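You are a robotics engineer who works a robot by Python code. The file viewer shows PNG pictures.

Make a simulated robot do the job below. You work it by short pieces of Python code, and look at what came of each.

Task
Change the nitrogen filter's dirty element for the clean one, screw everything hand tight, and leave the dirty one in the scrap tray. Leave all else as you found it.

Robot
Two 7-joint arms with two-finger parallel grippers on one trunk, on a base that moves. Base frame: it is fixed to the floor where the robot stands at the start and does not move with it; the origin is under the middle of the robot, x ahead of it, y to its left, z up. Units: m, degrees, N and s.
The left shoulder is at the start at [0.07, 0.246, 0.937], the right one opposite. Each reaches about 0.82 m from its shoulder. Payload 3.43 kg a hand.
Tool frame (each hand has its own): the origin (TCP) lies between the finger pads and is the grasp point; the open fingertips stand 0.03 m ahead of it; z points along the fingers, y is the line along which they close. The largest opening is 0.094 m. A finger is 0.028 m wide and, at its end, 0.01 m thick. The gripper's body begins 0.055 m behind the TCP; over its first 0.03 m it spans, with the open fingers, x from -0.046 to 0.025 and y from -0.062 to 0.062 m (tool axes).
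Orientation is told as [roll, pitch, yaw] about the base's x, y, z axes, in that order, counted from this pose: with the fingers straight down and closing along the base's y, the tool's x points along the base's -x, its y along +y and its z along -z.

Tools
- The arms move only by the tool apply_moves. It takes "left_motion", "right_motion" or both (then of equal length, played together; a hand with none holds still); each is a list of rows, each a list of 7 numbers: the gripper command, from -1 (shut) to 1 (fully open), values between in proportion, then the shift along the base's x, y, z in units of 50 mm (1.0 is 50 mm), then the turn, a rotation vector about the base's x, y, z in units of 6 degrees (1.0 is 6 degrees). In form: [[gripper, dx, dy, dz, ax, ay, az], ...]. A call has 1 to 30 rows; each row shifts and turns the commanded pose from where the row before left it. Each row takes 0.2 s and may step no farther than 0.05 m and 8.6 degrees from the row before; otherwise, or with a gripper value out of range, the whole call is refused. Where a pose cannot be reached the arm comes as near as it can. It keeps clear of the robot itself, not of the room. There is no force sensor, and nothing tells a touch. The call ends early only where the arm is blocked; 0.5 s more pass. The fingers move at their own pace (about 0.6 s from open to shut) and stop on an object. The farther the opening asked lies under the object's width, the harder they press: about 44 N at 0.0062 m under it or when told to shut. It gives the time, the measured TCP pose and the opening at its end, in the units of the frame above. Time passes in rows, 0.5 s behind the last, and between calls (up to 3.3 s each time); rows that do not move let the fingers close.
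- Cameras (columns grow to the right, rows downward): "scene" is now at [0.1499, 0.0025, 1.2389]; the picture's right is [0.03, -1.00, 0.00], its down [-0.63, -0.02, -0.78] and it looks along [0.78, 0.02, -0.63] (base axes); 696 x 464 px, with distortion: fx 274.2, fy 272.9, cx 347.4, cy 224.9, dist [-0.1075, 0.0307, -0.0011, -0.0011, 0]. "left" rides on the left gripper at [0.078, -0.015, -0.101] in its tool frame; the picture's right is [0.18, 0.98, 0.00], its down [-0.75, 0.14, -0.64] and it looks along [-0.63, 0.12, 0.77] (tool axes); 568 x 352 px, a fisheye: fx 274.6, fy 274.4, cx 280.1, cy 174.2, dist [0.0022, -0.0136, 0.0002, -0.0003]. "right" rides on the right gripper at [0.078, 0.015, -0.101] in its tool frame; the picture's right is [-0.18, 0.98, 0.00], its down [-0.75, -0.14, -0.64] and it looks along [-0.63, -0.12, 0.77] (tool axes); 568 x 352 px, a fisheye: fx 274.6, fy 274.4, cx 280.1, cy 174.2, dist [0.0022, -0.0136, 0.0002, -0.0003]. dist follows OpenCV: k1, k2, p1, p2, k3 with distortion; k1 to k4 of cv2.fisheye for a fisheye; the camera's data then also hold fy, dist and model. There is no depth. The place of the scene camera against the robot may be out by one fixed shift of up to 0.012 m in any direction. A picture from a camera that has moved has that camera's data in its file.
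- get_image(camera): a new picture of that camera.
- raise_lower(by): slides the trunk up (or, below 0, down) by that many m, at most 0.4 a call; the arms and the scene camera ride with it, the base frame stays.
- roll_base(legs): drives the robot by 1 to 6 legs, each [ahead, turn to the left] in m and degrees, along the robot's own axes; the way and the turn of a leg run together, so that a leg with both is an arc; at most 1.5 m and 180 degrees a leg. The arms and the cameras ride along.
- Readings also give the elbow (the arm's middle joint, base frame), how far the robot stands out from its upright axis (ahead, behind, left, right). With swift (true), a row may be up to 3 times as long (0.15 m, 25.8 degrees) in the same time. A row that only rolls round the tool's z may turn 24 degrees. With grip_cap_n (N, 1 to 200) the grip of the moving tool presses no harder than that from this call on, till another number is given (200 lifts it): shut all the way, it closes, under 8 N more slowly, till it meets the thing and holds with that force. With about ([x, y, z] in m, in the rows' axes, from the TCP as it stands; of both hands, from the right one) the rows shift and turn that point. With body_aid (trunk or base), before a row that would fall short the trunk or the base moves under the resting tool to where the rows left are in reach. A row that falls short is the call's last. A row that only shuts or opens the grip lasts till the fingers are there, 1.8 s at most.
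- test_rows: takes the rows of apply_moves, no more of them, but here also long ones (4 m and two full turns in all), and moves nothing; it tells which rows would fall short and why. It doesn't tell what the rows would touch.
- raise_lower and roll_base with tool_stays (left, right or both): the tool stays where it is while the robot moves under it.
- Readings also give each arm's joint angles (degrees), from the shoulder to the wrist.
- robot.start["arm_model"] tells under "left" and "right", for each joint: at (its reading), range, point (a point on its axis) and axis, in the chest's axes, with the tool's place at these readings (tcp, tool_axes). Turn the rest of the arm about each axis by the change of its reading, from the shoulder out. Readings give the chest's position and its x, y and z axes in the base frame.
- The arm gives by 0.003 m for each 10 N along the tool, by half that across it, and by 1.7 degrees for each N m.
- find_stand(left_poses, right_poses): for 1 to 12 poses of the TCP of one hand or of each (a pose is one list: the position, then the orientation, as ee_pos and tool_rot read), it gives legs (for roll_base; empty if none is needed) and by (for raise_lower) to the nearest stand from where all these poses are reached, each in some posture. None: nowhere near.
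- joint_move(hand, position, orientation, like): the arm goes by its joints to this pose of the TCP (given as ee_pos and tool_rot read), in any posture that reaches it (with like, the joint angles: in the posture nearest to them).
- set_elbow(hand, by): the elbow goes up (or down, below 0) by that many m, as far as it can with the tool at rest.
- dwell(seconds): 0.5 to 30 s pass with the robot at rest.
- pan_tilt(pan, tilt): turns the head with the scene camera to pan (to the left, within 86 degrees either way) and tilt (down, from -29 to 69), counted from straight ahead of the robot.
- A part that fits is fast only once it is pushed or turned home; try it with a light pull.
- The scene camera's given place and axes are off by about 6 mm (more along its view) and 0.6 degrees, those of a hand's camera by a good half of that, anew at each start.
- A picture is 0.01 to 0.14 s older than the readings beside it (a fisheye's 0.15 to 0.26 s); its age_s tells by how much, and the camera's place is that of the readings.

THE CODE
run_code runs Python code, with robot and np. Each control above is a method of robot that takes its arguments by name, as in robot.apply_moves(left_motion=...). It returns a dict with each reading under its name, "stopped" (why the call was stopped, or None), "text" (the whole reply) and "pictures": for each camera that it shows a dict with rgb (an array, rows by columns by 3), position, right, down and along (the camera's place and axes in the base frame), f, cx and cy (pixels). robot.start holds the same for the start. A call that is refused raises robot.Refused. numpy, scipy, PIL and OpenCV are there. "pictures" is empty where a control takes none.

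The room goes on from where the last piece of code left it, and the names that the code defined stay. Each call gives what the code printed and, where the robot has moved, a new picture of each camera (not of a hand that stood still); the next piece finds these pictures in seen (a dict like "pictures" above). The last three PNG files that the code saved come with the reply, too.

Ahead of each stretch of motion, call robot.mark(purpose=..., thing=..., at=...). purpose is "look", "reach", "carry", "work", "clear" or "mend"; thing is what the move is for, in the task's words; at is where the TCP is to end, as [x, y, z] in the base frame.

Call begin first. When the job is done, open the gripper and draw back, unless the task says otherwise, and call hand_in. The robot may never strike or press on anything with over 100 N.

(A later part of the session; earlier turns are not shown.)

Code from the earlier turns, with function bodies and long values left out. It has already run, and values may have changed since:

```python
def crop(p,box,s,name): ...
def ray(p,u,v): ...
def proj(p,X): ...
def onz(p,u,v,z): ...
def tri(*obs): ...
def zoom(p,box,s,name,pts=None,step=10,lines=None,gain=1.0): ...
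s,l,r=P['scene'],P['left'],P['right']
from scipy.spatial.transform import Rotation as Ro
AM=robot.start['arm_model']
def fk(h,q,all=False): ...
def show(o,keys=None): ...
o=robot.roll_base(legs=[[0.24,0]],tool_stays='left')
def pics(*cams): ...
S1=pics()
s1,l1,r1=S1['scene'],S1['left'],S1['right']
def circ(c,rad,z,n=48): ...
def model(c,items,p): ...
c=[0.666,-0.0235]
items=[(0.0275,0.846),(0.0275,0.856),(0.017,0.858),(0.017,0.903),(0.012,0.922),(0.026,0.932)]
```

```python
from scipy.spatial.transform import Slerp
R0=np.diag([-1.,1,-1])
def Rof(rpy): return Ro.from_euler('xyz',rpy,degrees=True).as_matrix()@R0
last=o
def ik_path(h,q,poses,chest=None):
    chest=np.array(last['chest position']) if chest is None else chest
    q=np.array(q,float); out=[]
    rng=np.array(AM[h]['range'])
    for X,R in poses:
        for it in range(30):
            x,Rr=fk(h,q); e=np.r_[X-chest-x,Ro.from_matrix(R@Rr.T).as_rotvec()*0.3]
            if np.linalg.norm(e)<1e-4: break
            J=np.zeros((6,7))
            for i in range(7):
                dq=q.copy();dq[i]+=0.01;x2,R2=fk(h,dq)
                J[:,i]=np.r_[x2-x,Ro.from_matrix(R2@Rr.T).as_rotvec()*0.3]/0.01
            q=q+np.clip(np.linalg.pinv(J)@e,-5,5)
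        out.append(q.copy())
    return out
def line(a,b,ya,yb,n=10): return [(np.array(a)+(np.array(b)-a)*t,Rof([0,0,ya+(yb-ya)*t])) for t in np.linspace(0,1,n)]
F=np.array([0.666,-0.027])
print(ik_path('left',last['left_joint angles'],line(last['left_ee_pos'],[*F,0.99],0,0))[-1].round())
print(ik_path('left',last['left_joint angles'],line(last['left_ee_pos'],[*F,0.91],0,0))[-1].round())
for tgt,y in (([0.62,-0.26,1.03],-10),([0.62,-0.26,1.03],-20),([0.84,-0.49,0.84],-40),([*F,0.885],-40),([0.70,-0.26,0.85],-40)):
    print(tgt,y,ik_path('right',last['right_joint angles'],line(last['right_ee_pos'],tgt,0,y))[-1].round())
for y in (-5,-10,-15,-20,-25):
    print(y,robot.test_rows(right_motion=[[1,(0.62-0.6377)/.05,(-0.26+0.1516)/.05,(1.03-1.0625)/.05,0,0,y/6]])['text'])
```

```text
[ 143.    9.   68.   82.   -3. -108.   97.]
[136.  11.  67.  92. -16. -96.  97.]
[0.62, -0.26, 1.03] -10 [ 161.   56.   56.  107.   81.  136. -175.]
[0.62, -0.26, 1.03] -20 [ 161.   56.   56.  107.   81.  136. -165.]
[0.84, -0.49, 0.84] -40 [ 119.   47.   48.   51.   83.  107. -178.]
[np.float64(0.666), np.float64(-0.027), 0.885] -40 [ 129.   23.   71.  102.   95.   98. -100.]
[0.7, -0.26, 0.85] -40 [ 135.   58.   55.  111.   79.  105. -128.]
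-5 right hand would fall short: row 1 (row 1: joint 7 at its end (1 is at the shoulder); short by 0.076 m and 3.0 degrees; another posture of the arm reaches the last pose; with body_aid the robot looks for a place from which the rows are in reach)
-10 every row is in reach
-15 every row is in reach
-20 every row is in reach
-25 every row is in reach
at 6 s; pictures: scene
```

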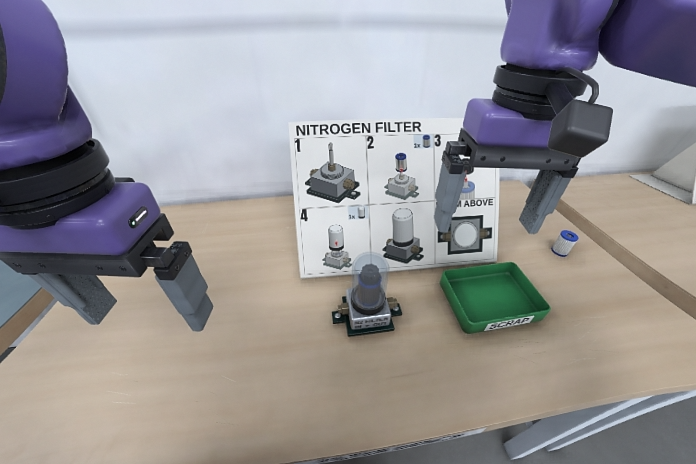

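```python
CMD={h:dict(p=np.array(last[h+'_ee_pos'],float),rpy=np.array(last[h+'_tool_rot'],float),g=1.0) for h in ('left','right')}
LOG=[]
def gcmd(gap): return float(np.clip(gap/0.094*2-1,-1,1))
def plan(h,wps,n=None,vmax=0.035,wmax=8.3,ease=True):
    """wps: list of (pos|None, rpy|yaw|None, grip|None); returns rows, end state"""
    st=CMD[h]; nodes=[(st['p'].copy(),st['rpy'].copy(),st['g'])]
    for p,r_,g in wps:
        p0,r0,g0=nodes[-1]
        p=p0 if p is None else np.array(p,float)
        r_=r0 if r_ is None else (np.array([0,0,r_],float) if np.isscalar(r_) else np.array(r_,float))
        nodes.append((p,r_,g0 if g is None else g))
    cost=[max(np.linalg.norm(b[0]-a[0])/vmax,np.linalg.norm(b[1]-a[1])/wmax,1e-6) for a,b in zip(nodes,nodes[1:])]
    ns=[max(1,int(np.ceil(c-1e-9))) for c in cost]
    if n is not None:
        while sum(ns)<n: ns[int(np.argmax(np.array(cost)/ns))]+=1
    rows=[];pp,rr=nodes[0][0],Rof(nodes[0][1])
    for (a,b),k in zip(zip(nodes,nodes[1:]),ns):
        for i in range(1,k+1):
            t=i/k;p=a[0]+(b[0]-a[0])*t;R=Rof(a[1]+(b[1]-a[1])*t);g=a[2]+(b[2]-a[2])*t
            rv=np.degrees(Ro.from_matrix(R@rr.T).as_rotvec())
            rows.append([float(g),*map(float,(p-pp)/0.05),*map(float,rv/6)]);pp,rr=p,R
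    return rows,dict(p=nodes[-1][0],rpy=nodes[-1][1],g=nodes[-1][2])
def rep(o,hs=('left','right')):
    if o['stopped']: print('STOPPED:',o['stopped'])
    for h in hs:
        e=np.array(o[h+'_ee_pos'])-CMD[h]['p']; er=(np.array(o[h+'_tool_rot'])-CMD[h]['rpy']+180)%360-180
        print(h,'t',o['t'],'pos',o[h+'_ee_pos'],'err mm',(e*1000).round(1),'rot',o[h+'_tool_rot'],'err',er.round(1),'gap',o[h+'_finger_gap'],'q',np.round(o[h+'_joint angles']).astype(int).tolist())
def move(left=None,right=None,test=False,vmax=0.035,wmax=8.3,quiet=False,**kw):
    global last
    W={h:w for h,w in (('left',left),('right',right)) if w is not None}
    n=max(len(plan(h,w,vmax=vmax,wmax=wmax)[0]) for h,w in W.items())
    PL={h:plan(h,w,n,vmax=vmax,wmax=wmax) for h,w in W.items()}
    if test:
        print(n,'rows',robot.test_rows(**{h+'_motion':PL[h][0][:30] for h in PL})['text']);return
    for i in range(0,n,30):
        o=robot.apply_moves(**{h+'_motion':PL[h][0][i:i+30] for h in PL},**kw)
        if o['stopped']: break
    for h in PL: CMD[h]=PL[h][1]
    last=o;LOG.append(({h:{k:np.copy(v) for k,v in CMD[h].items()} for h in CMD},{k:v for k,v in o.items() if k!='pictures'}))
    if not quiet or o['stopped']: rep(o,list(W))
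    return o
L1=[([0.655,0.0,1.005],-125,None)];R1=[([0.62,-0.27,1.03],-20,None)]
move(L1,R1,test=True)
robot.mark(purpose='reach',thing='nitrogen filter bowl',at=[0.666,-0.027,0.91])
o=move(L1,R1)
print(o['text'])
S2=pics()
```

```text
16 rows every row is in reach
left t 9.4 pos [0.6544, -0.0001, 1.0054] err mm [-0.6 -0.1  0.4] rot [0.0, -0.4, -124.9] err [ 0.  -0.4  0.1] gap 0.0939 q [118, 17, 100, 87, -9, -138, 5]
right t 9.4 pos [0.6206, -0.269, 1.0287] err mm [ 0.6  1.  -1.3] rot [-0.1, 0.1, -19.8] err [-0.1  0.1  0.2] gap 0.0941 q [162, 57, 55, 107, 80, 137, -167]
t: 9.4
left_ee_pos: [0.6544, -0.0001, 1.0054]
left_tool_rot: [0.0, -0.4, -124.9]
left_finger_gap: 0.0939
left_joint angles: [118.4, 16.7, 100.2, 87.0, -9.3, -138.2, 5.3]
left_elbow: [0.5603, 0.3014, 1.0777]
right_ee_pos: [0.6206, -0.269, 1.0287]
right_tool_rot: [-0.1, 0.1, -19.8]
right_finger_gap: 0.0941
right_joint angles: [161.7, 56.9, 54.9, 107.2, 80.0, 136.9, -167.1]
right_elbow: [0.3835, -0.4771, 1.1012]
left joints allow a turn about the tool's z of: [200.0, -230.0]
right joints allow a turn about the tool's z of: [350.0, 0.0]
trunk travel left (down, up): [-0.517, 0.323]
robot x, y, heading: [0.2381, 0.0011, -0.2]
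stands out: [0.474, 0.272, 0.369, 0.553]
chest position: [0.2406, -0.0012, 0.9373]
chest axes: [[1.0, -0.003, -0.0001], [0.003, 1.0, -0.0001], [0.0001, 0.0001, 1.0]]
head pan, tilt: [1.5, 38.7]
at 9 s; pictures: scene, right, left
```

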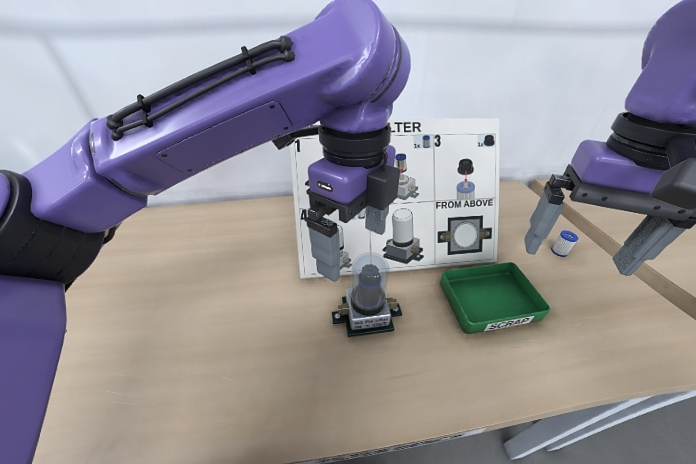

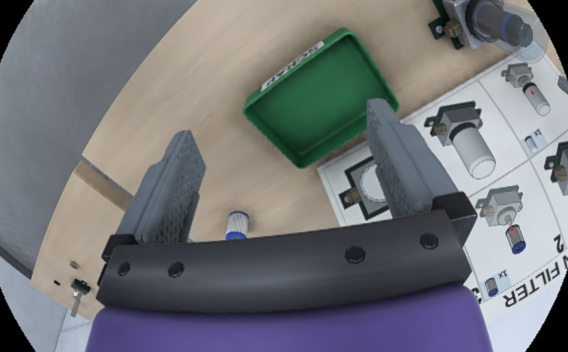

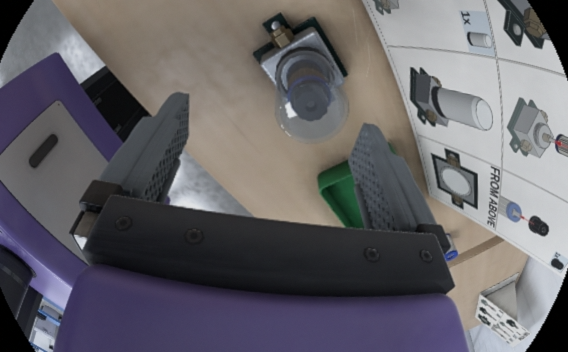

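```python
l2=S2['left'];r2=S2['right']
c=[0.666,-0.027]
items=[(0.0275,0.844),(0.017,0.902),(0.013,0.921),(0.027,0.931)]
zoom(l2,(250,5,360,150),7,'a.png',lines=model(c,items,l2))
zoom(l2,(280,70,340,130),15,'b.png',gain=1.4)
zoom(r2,(420,0,560,80),8,'c.png',lines=model(c,items,r2))
print(l2['position'],l2['right'],l2['down'],l2['along'])
```

```text
[0.6875 0.0739 1.1057] [ 0.9106 -0.4132 -0.0013] [-0.3138 -0.6935  0.6485] [-0.2689 -0.5901 -0.7611]
at 9 s; pictures: a.png, b.png, c.png
```

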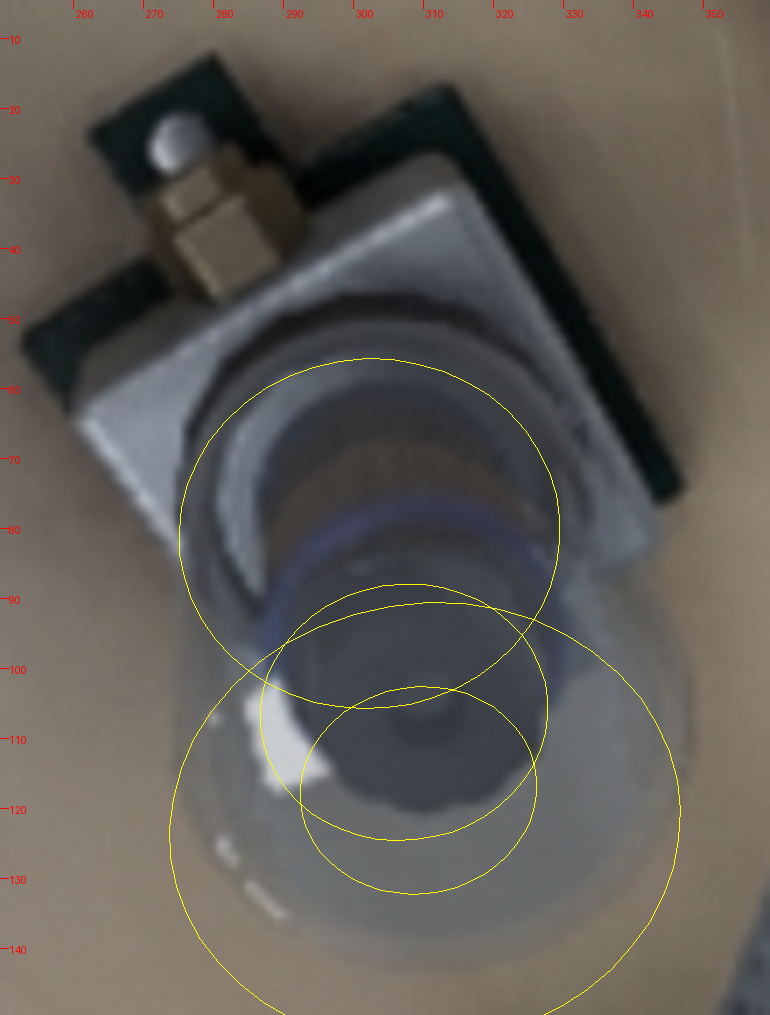

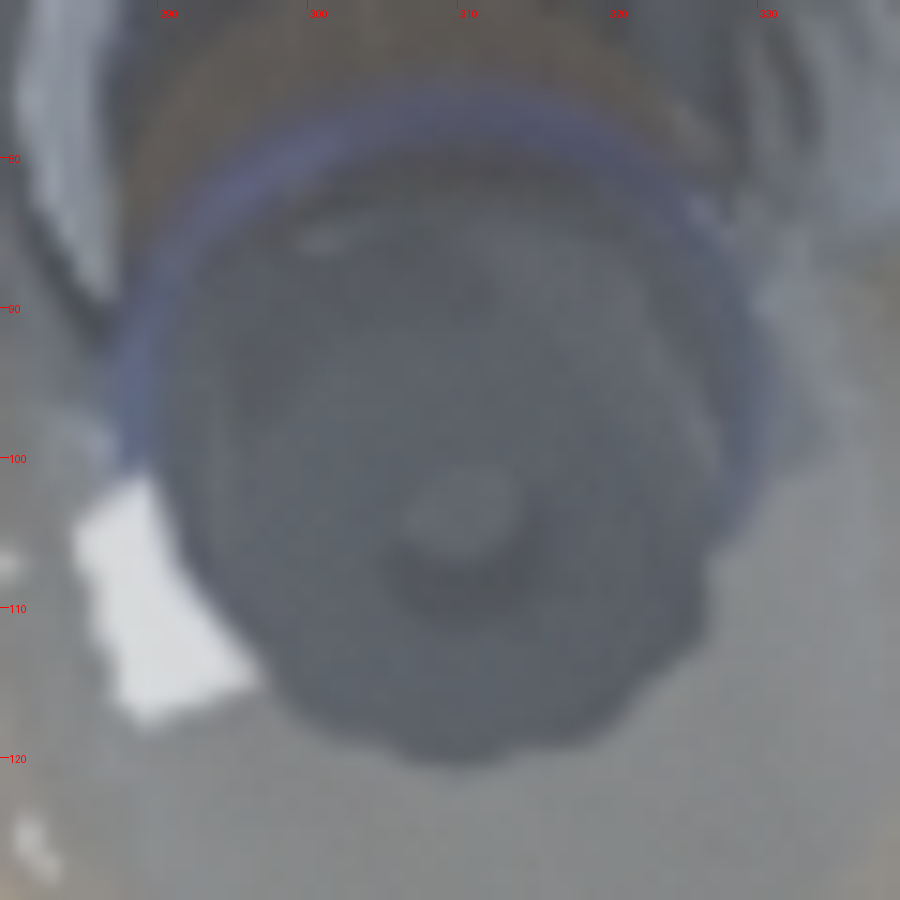

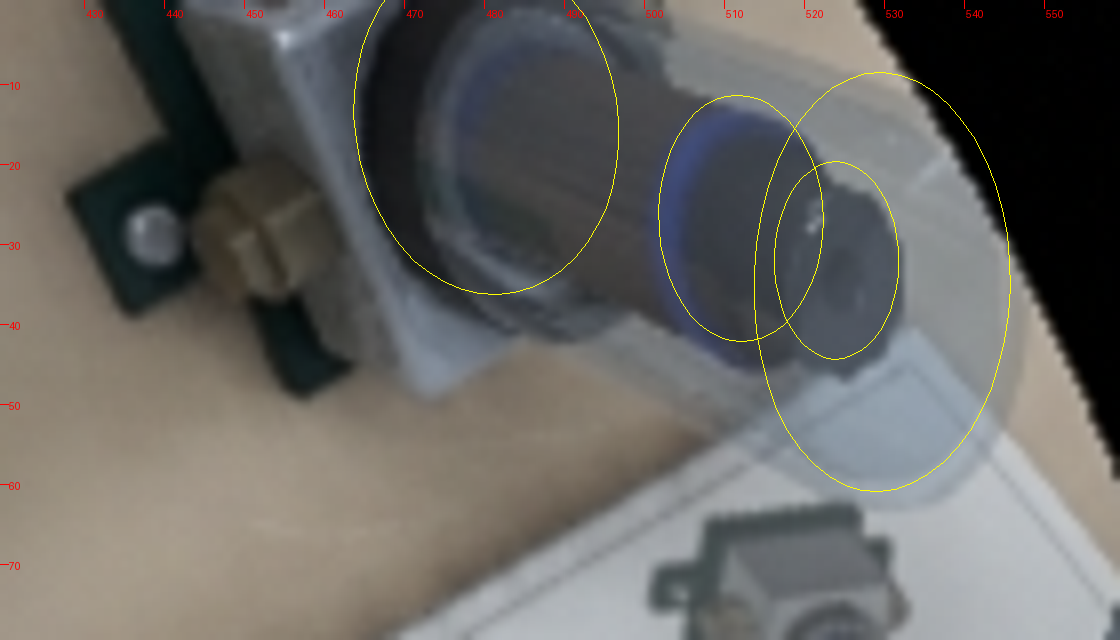

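```python
print('nut top l1 l2',tri((l1,81.5,170.7),(l2,310.3,106.3)))
print('nut top l2 r',tri((r1,409.7,84),(l2,310.3,106.3),(r2,525,34.3)))
print('nut top r1 r2',tri((r1,409.7,84),(r2,525,34.3)))
print('nut top all',tri((l1,81.5,170.7),(r1,409.7,84),(l2,310.3,106.3),(r2,525,34.3),(s1,370,270)))
for z in (0.91,0.915,0.92,0.925): print(z,onz(l2,310.3,106.3,z),onz(r1,409.7,84,z),onz(l1,81.5,170.7,z))
tips=lambda g:[[x,y*g/2,0.03] for y in(-1,1) for x in (-0.014,0.014)]
def toolpts(o,h,pts): return np.array(o[h+'_ee_pos'])+np.array(pts)@Rof(o[h+'_tool_rot']).T
zoom(l2,(80,70,470,270),3,'a.png',pts=proj(l2,toolpts(o,'left',tips(0.094)+[[0,0,0]])),gain=1.5)
zoom(r2,(90,70,480,270),3,'b.png',pts=proj(r2,toolpts(o,'right',tips(0.094)+[[0,0,0]])),gain=1.5)
```

```text
nut top l1 l2 (array([ 0.6678, -0.0254,  0.9168]), [0.005, 0.005])
nut top l2 r (array([ 0.6705, -0.0222,  0.915 ]), [0.0018, 0.0014, 0.0014])
nut top r1 r2 (array([ 0.6676, -0.0273,  0.9219]), [0.0003, 0.0003])
nut top all (array([ 0.6694, -0.0253,  0.9201]), [0.0053, 0.0014, 0.0061, 0.0003, 0.0062])
0.91 [ 0.66918359 -0.02350624  0.91      ] [ 0.67273268 -0.02191547  0.91      ] [ 0.67506303 -0.0382365   0.91      ]
0.915 [ 0.66965156 -0.02101758  0.915     ] [ 0.67046833 -0.02418681  0.915     ] [ 0.67003464 -0.03336152  0.915     ]
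0.92 [ 0.67011954 -0.01852891  0.92      ] [ 0.66820398 -0.02645814  0.92      ] [ 0.66500626 -0.02848654  0.92      ]
0.925 [ 0.67058751 -0.01604025  0.925     ] [ 0.66593963 -0.02872948  0.925     ] [ 0.65997788 -0.02361156  0.925     ]
at 9 s; pictures: a.png, b.png
```

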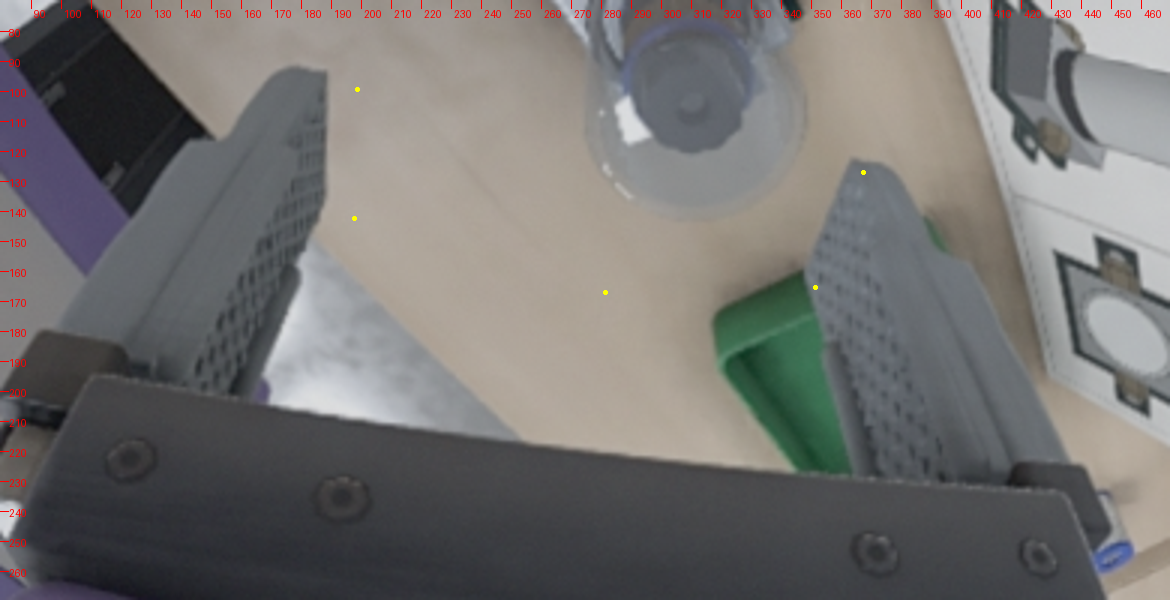

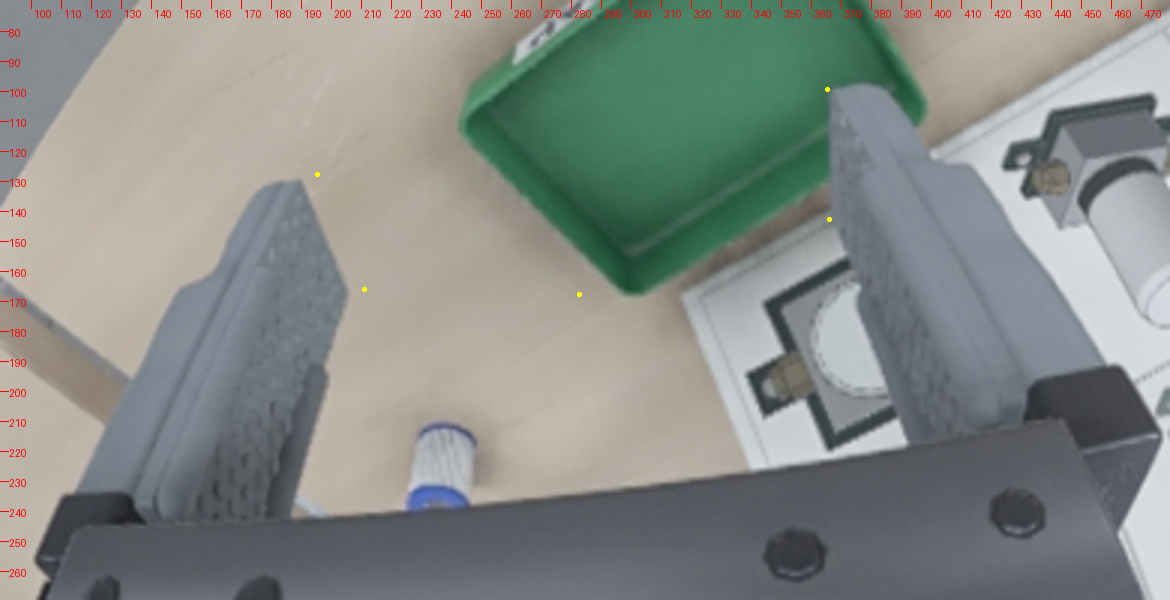

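```python
o2=o
L1=[([0.669,-0.025,0.975],-270,None)]
move(L1,test=True)
o3=move(L1)
S3=pics()
l3=S3['left']
zoom(l3,(215,5,345,165),6,'a.png',gain=1.4)
print([x for x in o3['text'].split('\n') if 'allow' in x or 'elbow' in x])
```

```text
18 rows every row is in reach
left t 13.5 pos [0.6683, -0.0254, 0.9745] err mm [-0.7 -0.4 -0.5] rot [0.1, -0.4, 89.9] err [ 0.1 -0.4 -0.1] gap 0.0939 q [110, 11, 105, 84, -16, -142, -135]
['left_elbow: [0.5827, 0.2746, 1.0444]', 'right_elbow: [0.3835, -0.4771, 1.1012]', "left joints allow a turn about the tool's z of: [50.0, -360.0]"]
at 14 s; pictures: scene, left, a.png
```

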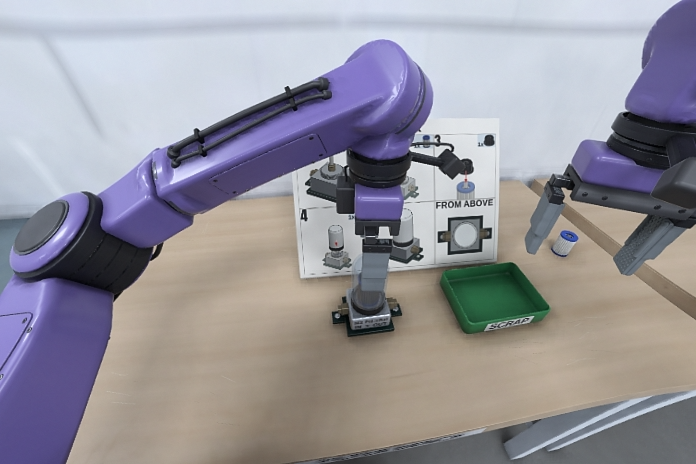

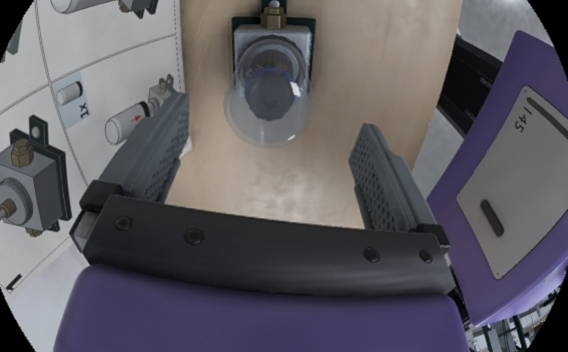

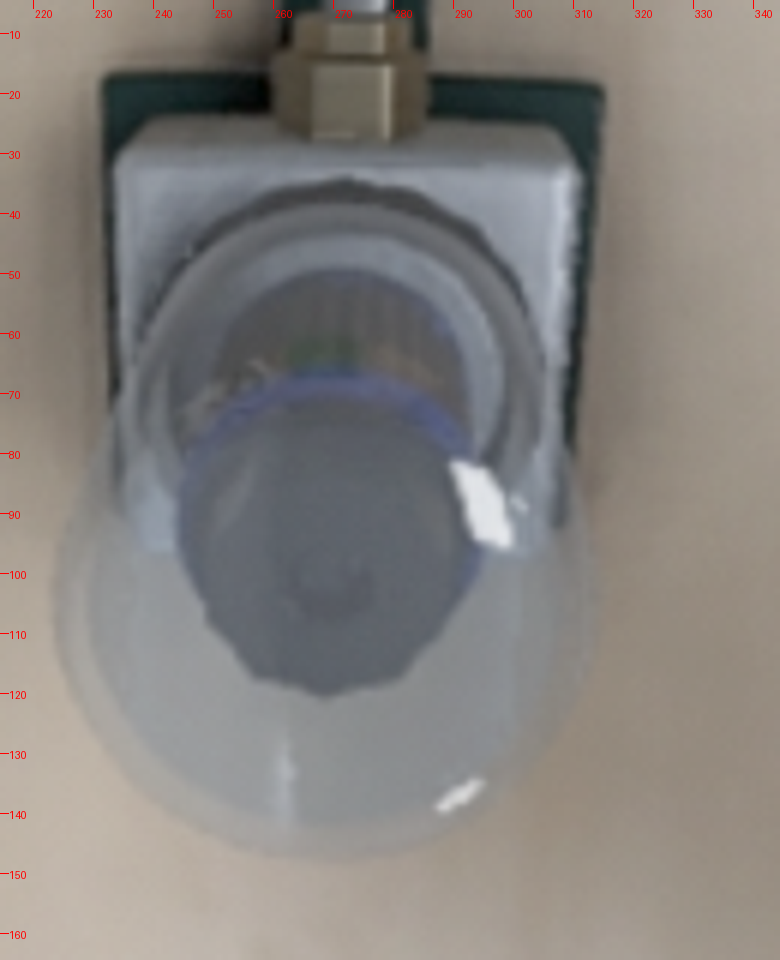

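```python
from scipy.optimize import least_squares
def camR(p): 
    M=np.array([p['right'],p['down'],p['along']],float).T
    u,_,vt=np.linalg.svd(M); return u@vt
def corr(p,d,e=None):
    R=camR(p); q=dict(p); pos=np.array(p['position'])+R@d[:3]; R=R@Ro.from_rotvec(d[3:]).as_matrix()
    if e is not None: pos=pos+e[:3]; R=Ro.from_rotvec(e[3:]).as_matrix()@R
    q['position']=pos;q['right'],q['down'],q['along']=R.T; return q
# nominal mounts in the tool frame
def mount(p,o,h):
    Rt=Rof(o[h+'_tool_rot']); q=dict(p); q['position']=Rt.T@(np.array(p['position'])-np.array(o[h+'_ee_pos']))
    q['right'],q['down'],q['along']=(Rt.T@camR(p)).T; return q
for p_,o_,h in ((l,robot.start,'left'),(l2,o2,'left'),(l3,o3,'left'),(o3['pictures'].get('left',l3),o3,'left'),(r,robot.start,'right'),(r2,o2,'right')):
    m=mount(p_,o_,h); print(h,m['position'].round(4),m['right'].round(4),m['along'].round(4))
g=robot.get_image(camera='left'); print(g['text'])
```

```text
left [ 0.0781 -0.0143 -0.0986] [ 1.825e-01  9.832e-01 -8.000e-04] [-0.632  0.118  0.766]
left [ 0.0789 -0.0152 -0.1009] [0.1821 0.9833 0.    ] [-0.6325  0.1171  0.7656]
left [ 0.0762 -0.0158 -0.0996] [ 0.1829  0.9831 -0.    ] [-0.6304  0.1173  0.7674]
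left [ 0.0762 -0.0158 -0.0996] [ 0.1829  0.9831 -0.    ] [-0.6304  0.1173  0.7674]
right [ 0.078   0.0156 -0.099 ] [-1.825e-01  9.832e-01 -5.000e-04] [-0.631  -0.1167  0.767 ]
right [ 0.0785  0.0133 -0.1   ] [-1.835e-01  9.830e-01 -7.000e-04] [-0.6303 -0.1171  0.7675]
taken
at 14 s; pictures: none, as the robot has not moved
```

```python
MN={'left':dict(l2,position=np.array([0.078,-0.015,-0.0997]),right=np.array([0.1825,0.9832,0]),down=np.cross([-0.6315,0.1172,0.7665],[0.1825,0.9832,0]),along=np.array([-0.6315,0.1172,0.7665])),
    'right':dict(r2,position=np.array([0.078,0.015,-0.0997]),right=np.array([-0.1825,0.9832,0]),down=np.cross([-0.6315,-0.1172,0.7665],[-0.1825,0.9832,0]),along=np.array([-0.6315,-0.1172,0.7665]))}
VIEWS={'l0':(l,'left',dict(FRt=(86.9,120.8),FLt=(119.3,118.2),nut=(81.5,173),pFL=(134.3,100.2))),
 'l1':(l1,'left',dict(FRt=(87.3,118.7),FLt=(119.7,116.2),nut=(81.5,170.7),pFL=(135,97.7))),
 'l2':(l2,'left',dict(FLt=(261.8,64.5),BLt=(313,33),BRt=(342.5,82.5),nut=(310.3,106.3),sL=(275.3,25))),
 'l3':(l3,'left',dict(BRt=(234.7,32.3),FRt=(309,33.3),nut=(269.2,101.8))),
 'r0':(r,'right',dict(FRt=(360.5,193),sR=(348,194))),
 'r1':(r1,'right',dict(FRt=(357,44.5),FLt=(402.7,33.7),BRt=(367,88.7),nut=(409.7,84),sR=(341,64.5),pFL=(397.5,20.5))),
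 'r2':(r2,'right',dict(FRt=(455,4),BRt=(473,48),nut=(525,34.3),sR=(438.7,28.7))),
 's0':(s,'scene',dict(FLt=(353.7,224.8),FRt=(380.5,222.6),nut=(366,187.6),sR=(385,224.8),sL=(343.3,228.6),pFL=(350.7,240.3))),
 's1':(s1,'scene',dict(FLt=(352.3,318.5),FRt=(389,314),nut=(370,270),sR=(395.3,308),sL=(337.3,315),BLt=(346.7,289.3),pFL=(347.7,336)))}
FING={'left':[(188,135.5),(188.3,93),(347.5,162),(363.3,122.3)],'right':[(205.3,166.5),(189.5,129.5),(366.5,143),(366.3,99)]}
X0=dict(FRt=[.642,-.061,.843],FLt=[.632,-.002,.843],BLt=[.69,.008,.843],BRt=[.70,-.05,.843],nut=[.669,-.025,.92],sR=[.675,-.08,.815],sL=[.66,.03,.815],pFL=[.621,.006,.81])
def BA(verbose=True):
    names=list(X0);vn=list(VIEWS);cams=['left','right','scene']
    def unpack(x):
        D={c:x[6*i:6*i+6] for i,c in enumerate(cams)};k=18
        E={v:x[k+6*i:k+6*i+6] for i,v in enumerate(vn)};k+=6*len(vn)
        X={n:x[k+3*i:k+3*i+3] for i,n in enumerate(names)};k+=3*len(names)
        return D,E,X,x[k:]
    def res(x,pr=False):
        D,E,X,fp=unpack(x);out=[]
        for c in cams:
            k=1 if c!='scene' else 2.2
            out+=list(D[c][:3]/(0.003*k))+list(D[c][3:]/np.radians(0.3*k))
        for v in vn:
            p,c,ob=VIEWS[v];k=2.5 if v[1:]=='0' else 1
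            out+=list(E[v][:3]/(0.0006*k))+list(E[v][3:]/np.radians(0.1*k))
            q=corr(p,D[c],E[v]);uv=proj(q,[X[n] for n in ob])-np.array(list(ob.values()))
            if pr: print(v,dict(zip(ob,uv.round(1).tolist())),(E[v][:3]*1e3).round(1))
            out+=list(uv.ravel()/0.6)
        for h in FING:
            T=[[sx*(0.014+fp[0])+fp[3],sy*(0.047+fp[1]),0.03+fp[2]] for sy in(-1,1) for sx in(-1,1)]
            uv=proj(corr(MN[h],D[h]),T)-np.array(FING[h]);out+=list(uv.ravel()/0.7)
            if pr: print(h,uv.round(1).tolist())
        out+=list(fp/np.array([0.001,0.001,0.001,0.0005]))
        if all(k in X for k in('FRt','FLt','BLt','BRt')):
            B=np.array([X[k] for k in('FRt','FLt','BLt','BRt')])
            out+=list((B[:,2]-B[:,2].mean())/0.0003)+list((B.mean(0)[:2]-X['nut'][:2])/0.0004)
        return np.array(out)
    x0=np.r_[np.zeros(18+6*len(vn)),np.concatenate([X0[n] for n in names]),np.zeros(4)]
    S=least_squares(res,x0,x_scale=0.001,loss='soft_l1',f_scale=1.5)
    D,E,X,fp=unpack(S.x)
    if verbose: res(S.x,True)
    sd=np.sqrt(np.diag(np.linalg.inv(S.jac.T@S.jac)));_,_,SX,_=unpack(sd)
    for c in cams: print(c,(D[c][:3]*1e3).round(1),np.degrees(D[c][3:]).round(2))
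    for n in names: print(n,X[n].round(4),(SX[n]*1e3).round(1))
    print('fp',(fp*1e3).round(1),'cost',S.cost)
    return D,E,X
D,E,X=BA()
```

```text
l0 {'FRt': [-0.3, 0.0], 'FLt': [0.1, 0.4], 'nut': [-0.2, -0.4], 'pFL': [0.2, -0.1]} [-0.2 -0.8  0.3]
l1 {'FRt': [-0.3, 0.0], 'FLt': [0.2, 0.1], 'nut': [0.3, -0.3], 'pFL': [0.0, 0.2]} [ 0.1  0.1 -0.1]
l2 {'FLt': [-0.4, 0.1], 'BLt': [-0.2, -0.0], 'BRt': [0.5, -0.5], 'nut': [-0.0, 0.1], 'sL': [0.1, 0.1]} [-0.1  0.1  0. ]
l3 {'BRt': [1.1, -0.4], 'FRt': [-0.2, 0.1], 'nut': [-0.1, 0.1]} [-0.4 -0.1 -0.1]
r0 {'FRt': [0.2, -0.5], 'sR': [-0.1, 0.4]} [-0.4  0.4 -0.3]
r1 {'FRt': [-0.1, -0.1], 'FLt': [-0.1, 0.1], 'BRt': [0.3, 0.1], 'nut': [0.5, 0.9], 'sR': [-0.1, -0.3], 'pFL': [-0.4, -0.4]} [0.2 0.  0.2]
r2 {'FRt': [0.0, 0.1], 'BRt': [0.1, 0.1], 'nut': [-0.1, 0.1], 'sR': [-0.1, 0.1]} [ 0.3 -0.1  0. ]
s0 {'FLt': [0.5, 0.2], 'FRt': [-0.2, 0.2], 'nut': [0.1, 0.0], 'sR': [0.0, 0.1], 'sL': [-0.2, -0.1], 'pFL': [-0.1, -0.4]} [ 0.  -0.1 -0.1]
s1 {'FLt': [0.2, 0.0], 'FRt': [0.2, -0.1], 'nut': [-0.2, 0.2], 'sR': [-0.5, -0.1], 'sL': [-0.0, 0.1], 'BLt': [0.3, -0.2], 'pFL': [-0.1, -0.1]} [ 0.  0. -0.]
left [[-0.2, 0.9], [-0.0, 0.2], [0.1, -1.1], [-0.0, 0.1]]
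right [[0.3, 0.4], [-0.2, -0.6], [0.1, -0.4], [-0.3, 0.2]]
left [3.3 3.2 1.6] [ 0.04  0.34 -0.17]
right [ 0.1 -0.9  2.8] [-0.1  -0.08  0.13]
scene [1.  6.5 7.1] [-0.12 -0.12  0.29]
FRt [ 0.6468 -0.0602  0.8375] [0.6 0.6 1.7]
FLt [ 6.376e-01 -2.000e-04  8.375e-01] [0.6 0.6 1.7]
BLt [0.6971 0.01   0.8375] [0.8 0.8 1.8]
BRt [ 0.7076 -0.0507  0.8375] [0.7 0.7 1.8]
nut [ 0.6722 -0.0255  0.9161] [0.5 0.5 1.5]
sR [ 0.6814 -0.0767  0.8037] [1.2 0.9 2.5]
sL [0.6647 0.0266 0.8044] [0.8 0.8 2.5]
pFL [0.6263 0.0077 0.8018] [1.  0.8 2.2]
fp [-0.3  0.9 -0.4 -0. ] cost 17.160302194056133
at 14 s; pictures: none, as the robot has not moved
```

```python
F=np.array([0.6722,-0.0255])
def C(p,c): return corr(p,D[c])
items=[(0.0275,0.8375),(0.0275,0.848),(0.0172,0.850),(0.0172,0.897),(0.013,0.916),(0.027,0.925),(0.018,0.934)]
zoom(l1,(50,105,140,200),10,'a.png',lines=model(F,items,corr(l1,D['left'],E['l1'])),gain=1.3)
zoom(r2,(440,0,560,75),9,'b.png',lines=model(F,items,corr(r2,D['right'],E['r2'])),gain=1.3)
zoom(s,(340,170,392,235),15,'c.png',lines=model(F,items,corr(s,D['scene'],E['s0'])),gain=1.3)
```

```text
at 14 s; pictures: a.png, b.png, c.png
```

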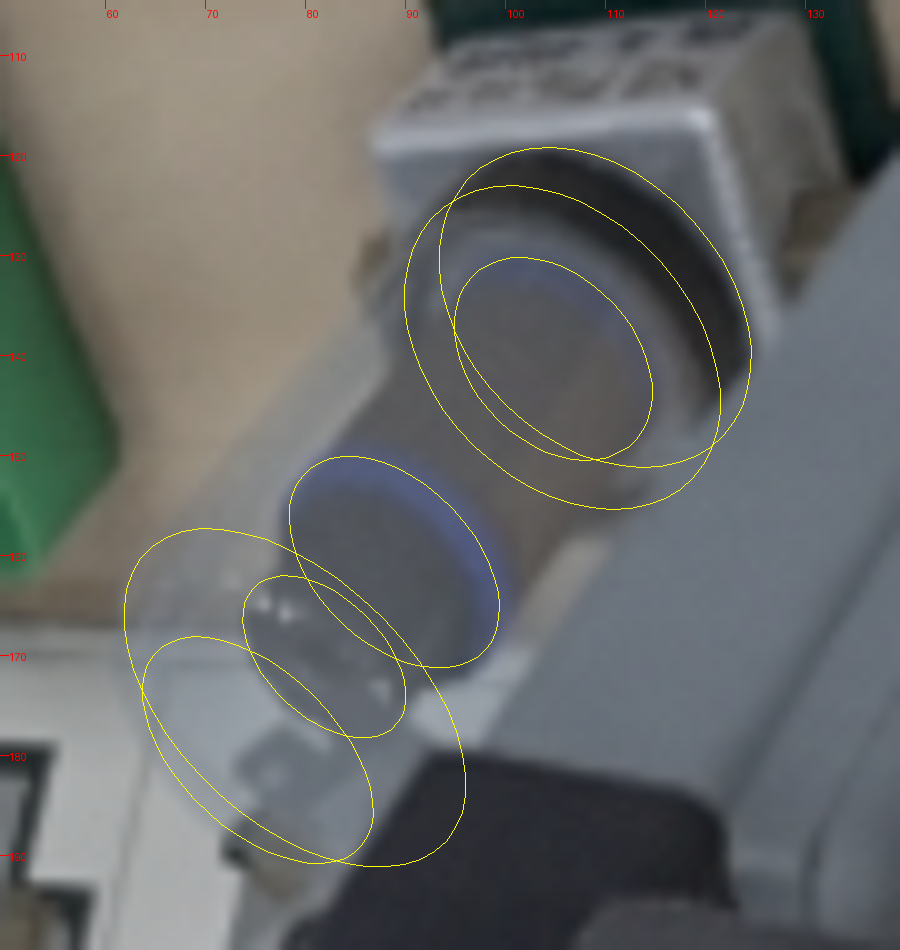

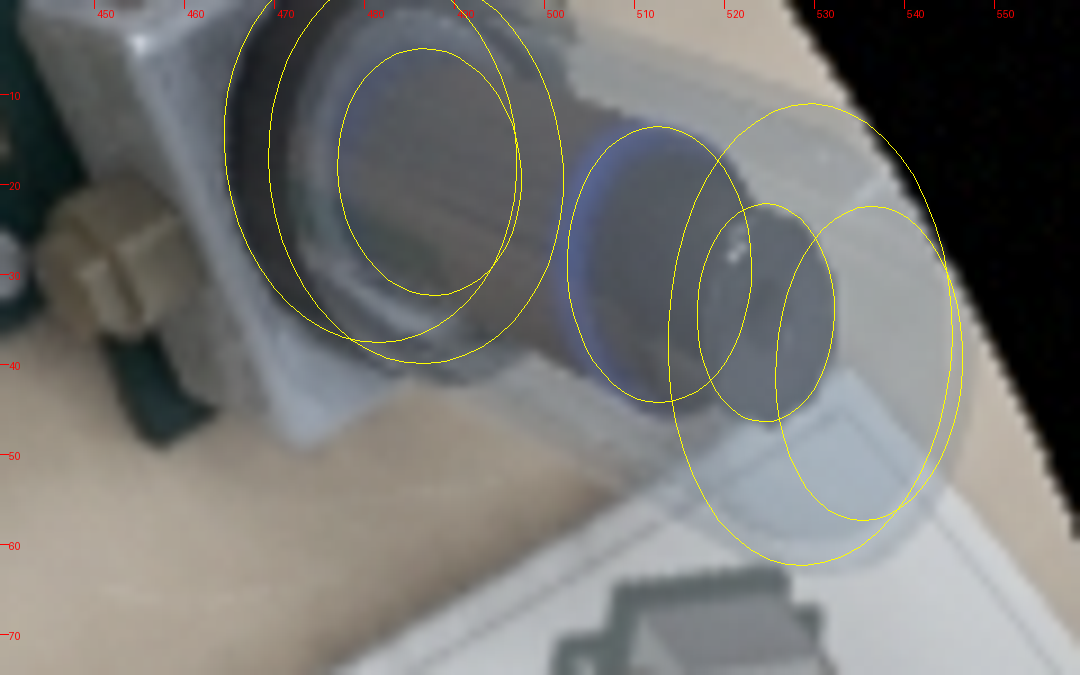

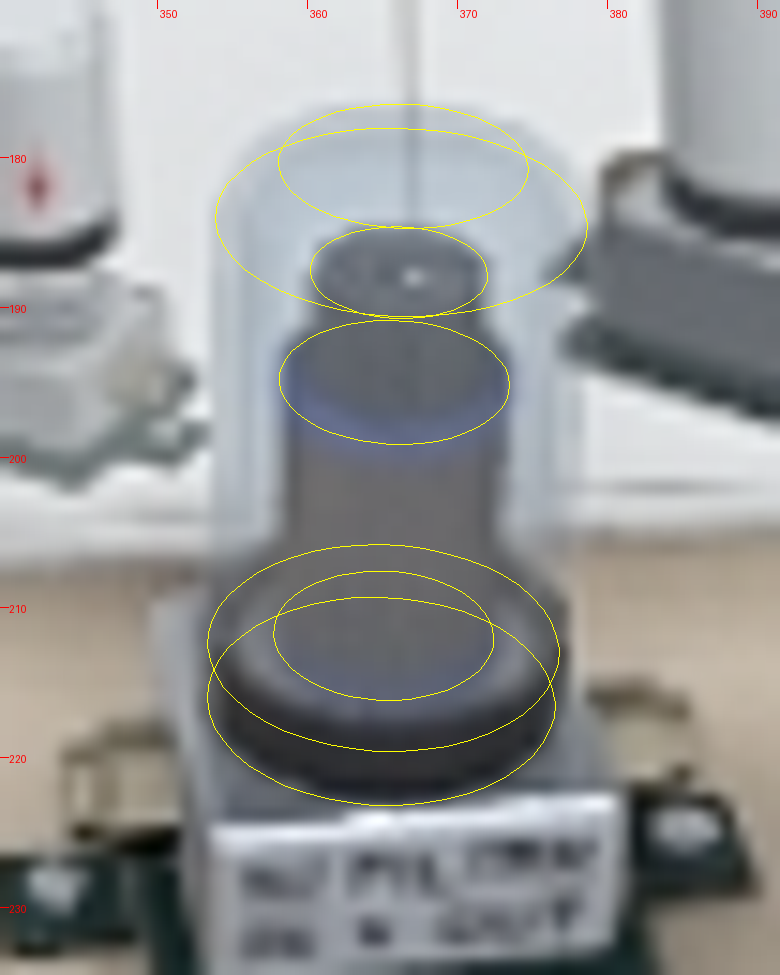

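```python
robot.mark(purpose='reach',thing='nitrogen filter bowl',at=[*F,0.905])
o4=move([([*F,0.955],-270,None),([*F,0.905],-270,gcmd(0.074))],vmax=0.02)
l4=pics('left')['left']
items=[(0.018,0.897),(0.013,0.916),(0.028,0.924),(0.028,0.8385)]
def toolcam(h,pos=None,rpy=None):
    pos=CMD[h]['p'] if pos is None else np.array(pos); R=Rof(CMD[h]['rpy'] if rpy is None else rpy)
    m=corr(MN[h],D[h]); q=dict(m); q['position']=pos+R@m['position']
    for k in('right','down','along'): q[k]=R@m[k]
    return q
zoom(l4,(190,30,370,260),4.5,'a.png',lines=model(F,items,toolcam('left')),gain=1.4)
zoom(l4,(190,30,370,260),4.5,'b.png',gain=1.4)
```

```text
left t 15.1 pos [0.6719, -0.0264, 0.9046] err mm [-0.3 -0.9 -0.4] rot [0.2, 0.0, 90.0] err [0.2 0.  0. ] gap 0.0746 q [99, 14, 106, 92, -28, -137, -137]
at 15 s; pictures: scene, left, a.png, b.png
```

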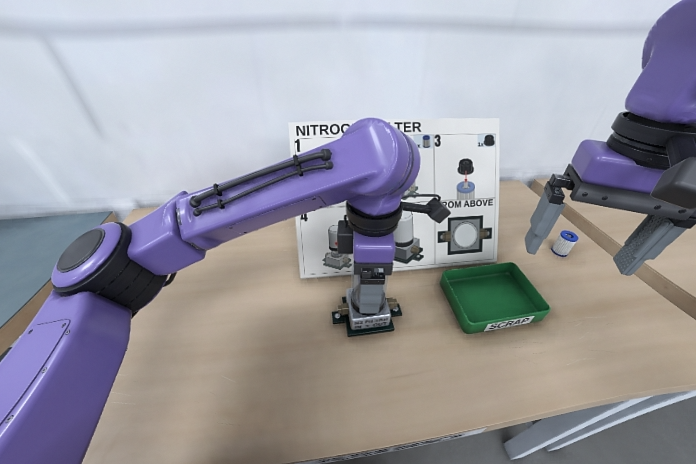

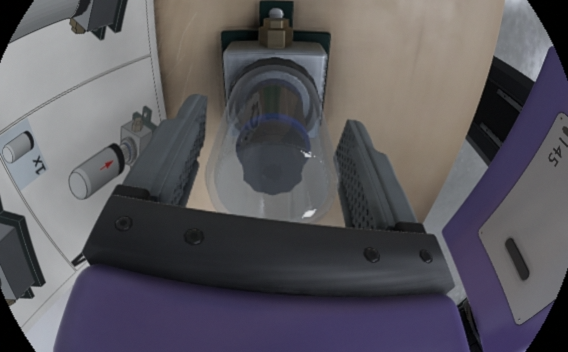

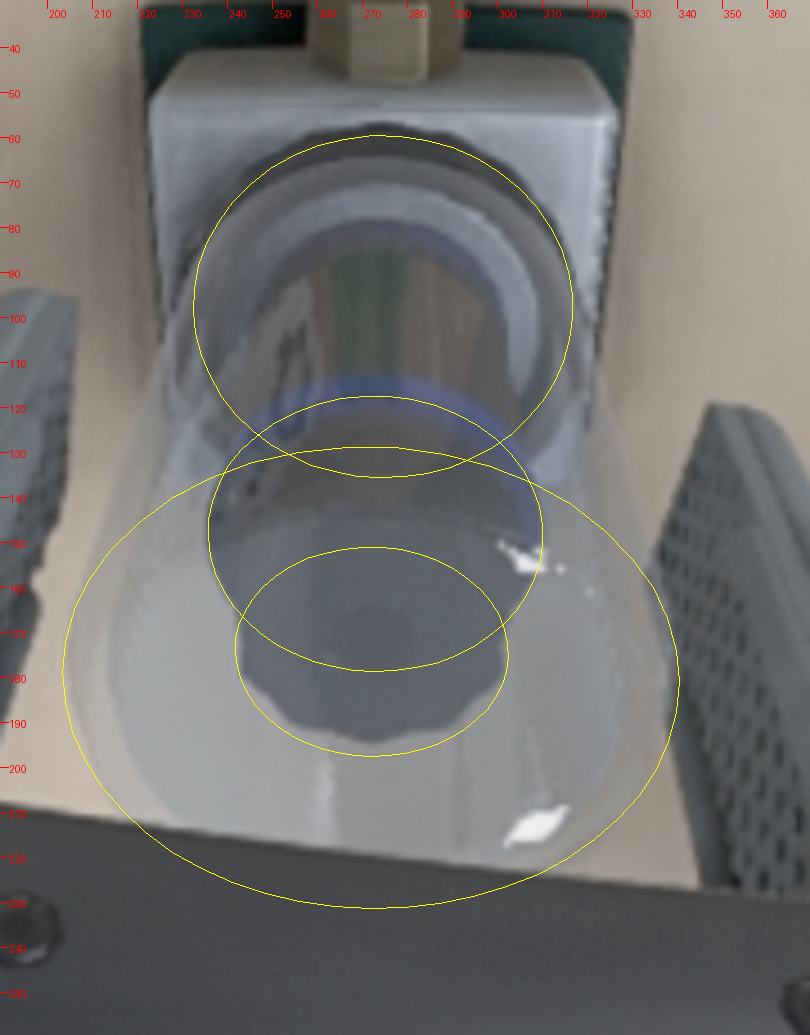

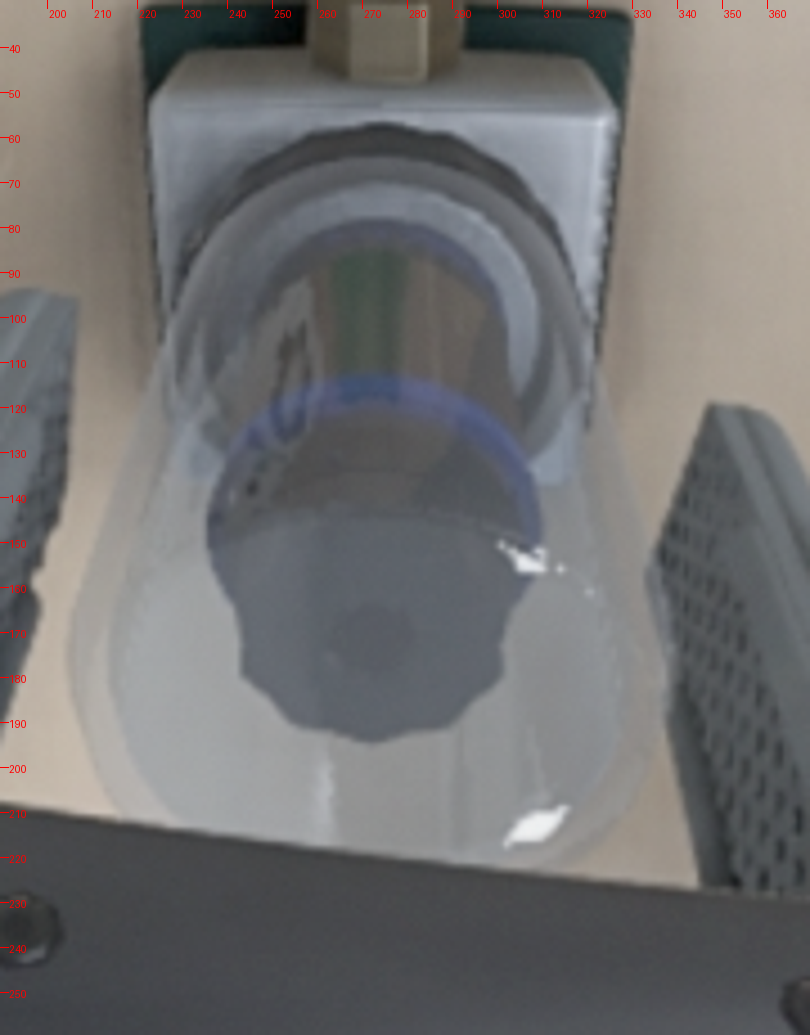

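```python
def fused(p,o,h):
    """nominal camera pose from the mean of commanded pose, TCP reading and camera reading"""
    m=MN[h];Rm=camR(m)
    Rc=camR(p)@Rm.T; pc=np.array(p['position'])-Rc@m['position']
    Rs=Ro.from_matrix([Rc,Rof(o[h+'_tool_rot'])]).mean().as_matrix()
    ps=(pc+np.array(o[h+'_ee_pos']))/2
    q=dict(p);q['position']=ps+Rs@m['position'];q['right'],q['down'],q['along']=(Rs@Rm).T
    return q,ps,Ro.from_matrix(Rs@R0.T).as_euler('xyz',degrees=True)
for k,p_,o_ in(('l2',l2,o2),('l3',l3,o3),('l4',l4,o4)):
    q,ps,e=fused(p_,o_,'left');print(k,ps.round(4),e.round(2))
    if k in VIEWS: VIEWS[k]=(q,)+VIEWS[k][1:]
VIEWS['l4']=(q,'left',dict(BRt=(224.3,53.3),FRt=(324,55.3),nut=(271.8,171.3)))
D,E,X=BA()
```

```text
l2 [6.545e-01 3.000e-04 1.006e+00] [ 1.0000e-02 -4.4000e-01 -1.2491e+02]
l3 [ 0.6687 -0.0246  0.9744] [ 0.09 -0.36 89.91]
l4 [ 0.6718 -0.0258  0.9043] [ 2.300e-01 -2.000e-02  9.009e+01]
l0 {'FRt': [-0.4, 0.0], 'FLt': [0.1, 0.4], 'nut': [-0.2, -0.5], 'pFL': [0.2, -0.0]} [-0.3 -0.9  0.2]
l1 {'FRt': [-0.4, 0.0], 'FLt': [0.2, 0.1], 'nut': [0.3, -0.5], 'pFL': [0.0, 0.2]} [-0.   0.1 -0.2]
l2 {'FLt': [-0.5, 0.2], 'BLt': [-0.2, 0.0], 'BRt': [0.6, -0.5], 'nut': [0.1, -0.0], 'sL': [0.1, 0.1]} [0.  0.1 0. ]
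l3 {'BRt': [0.9, -0.2], 'FRt': [-0.4, 0.1], 'nut': [-0.1, -0.3]} [-0.1 -0.4 -0.3]
r0 {'FRt': [0.2, -0.6], 'sR': [-0.1, 0.4]} [-0.5  0.3 -0.4]
r1 {'FRt': [-0.2, -0.3], 'FLt': [-0.0, 0.1], 'BRt': [0.4, 0.2], 'nut': [0.2, 0.8], 'sR': [-0.1, -0.3], 'pFL': [-0.3, -0.4]} [ 0.1 -0.1  0.1]
r2 {'FRt': [-0.1, 0.0], 'BRt': [0.2, 0.2], 'nut': [-0.2, -0.0], 'sR': [-0.1, 0.1]} [ 0.2 -0.2 -0.1]
s0 {'FLt': [0.5, 0.2], 'FRt': [-0.2, 0.2], 'nut': [0.1, 0.0], 'sR': [0.0, 0.0], 'sL': [-0.3, -0.1], 'pFL': [-0.1, -0.4]} [-0.  -0.1 -0.2]
s1 {'FLt': [0.2, 0.0], 'FRt': [0.3, -0.0], 'nut': [-0.2, 0.3], 'sR': [-0.5, -0.1], 'sL': [-0.1, 0.1], 'BLt': [0.3, -0.2], 'pFL': [-0.1, -0.1]} [ 0.  0. -0.]
l4 {'BRt': [0.2, -0.2], 'FRt': [-0.0, 0.1], 'nut': [-0.1, 0.5]} [-0.1  0.7  0.6]
left [[-0.1, 0.9], [0.1, 0.2], [0.2, -1.3], [-0.1, -0.0]]
right [[0.3, 0.3], [-0.2, -0.7], [0.3, -0.3], [-0.2, 0.3]]
left [3.1 3.6 2. ] [ 0.17  0.35 -0.09]
right [ 0.5 -0.9  3.3] [-0.07 -0.24  0.02]
scene [1.5 7.2 6.9] [-0.14 -0.11  0.3 ]
FRt [ 0.6467 -0.061   0.836 ] [0.5 0.6 1.6]
FLt [ 6.376e-01 -8.000e-04  8.359e-01] [0.6 0.6 1.7]
BLt [0.6972 0.0094 0.8359] [0.7 0.8 1.7]
BRt [ 0.7079 -0.0514  0.836 ] [0.6 0.6 1.7]
nut [ 0.6722 -0.0262  0.9146] [0.4 0.5 1.5]
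sR [ 0.6814 -0.0776  0.8021] [1.2 0.9 2.4]
sL [0.6649 0.0262 0.8025] [0.8 0.8 2.4]
pFL [0.6263 0.007  0.8   ] [0.9 0.8 2.1]
fp [-0.4  0.8 -0.5 -0.1] cost 20.001672753025368
at 15 s; pictures: none, as the robot has not moved
```

```python
F=np.array([0.6722,-0.0260])
def grip(h,g,n=1,**kw):
    global last
    o=robot.apply_moves(**{h+'_motion':[[g,0,0,0,0,0,0]]*n},**kw);CMD[h]['g']=g;last=o;rep(o,[h]);return o
robot.mark(purpose='work',thing='nitrogen filter bowl',at=[*F,0.905])
o=grip('left',-1.0)
for y in (-268.5,-267,-264):
    o=move([([*F,0.905],y,None)])
la=pics('left')['left']
o=move([([*F,0.905],-210,None)])
lb=pics('left')['left']
zoom(la,(190,30,370,260),4,'a.png',gain=1.4);zoom(lb,(190,30,370,260),4,'b.png',gain=1.4)
```

```text
left t 16.0 pos [0.6723, -0.0265, 0.9044] err mm [ 0.1 -1.  -0.6] rot [0.1, -0.1, 90.1] err [ 0.1 -0.1  0.1] gap 0.0554 q [99, 14, 105, 92, -28, -137, -137]
left t 16.7 pos [0.6724, -0.0266, 0.9044] err mm [ 0.2 -0.6 -0.6] rot [0.2, 0.0, 90.9] err [ 0.2  0.  -0.6] gap 0.0554 q [100, 13, 105, 92, -28, -136, -136]
left t 17.3 pos [0.6723, -0.0265, 0.9044] err mm [ 0.1 -0.5 -0.6] rot [0.0, -0.1, 92.3] err [ 0.  -0.1 -0.7] gap 0.0554 q [100, 14, 105, 92, -28, -136, -136]
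left t 18.0 pos [0.6723, -0.0265, 0.9044] err mm [ 0.1 -0.5 -0.6] rot [0.1, -0.1, 95.3] err [ 0.1 -0.1 -0.7] gap 0.0554 q [100, 13, 105, 92, -28, -136, -132]
left t 20.0 pos [0.6714, -0.0269, 0.9047] err mm [-0.8 -0.9 -0.3] rot [0.1, -0.1, 149.9] err [ 0.1 -0.1 -0.1] gap 0.0554 q [112, 15, 92, 92, -28, -120, -91]
at 20 s; pictures: scene, left, a.png, b.png
```

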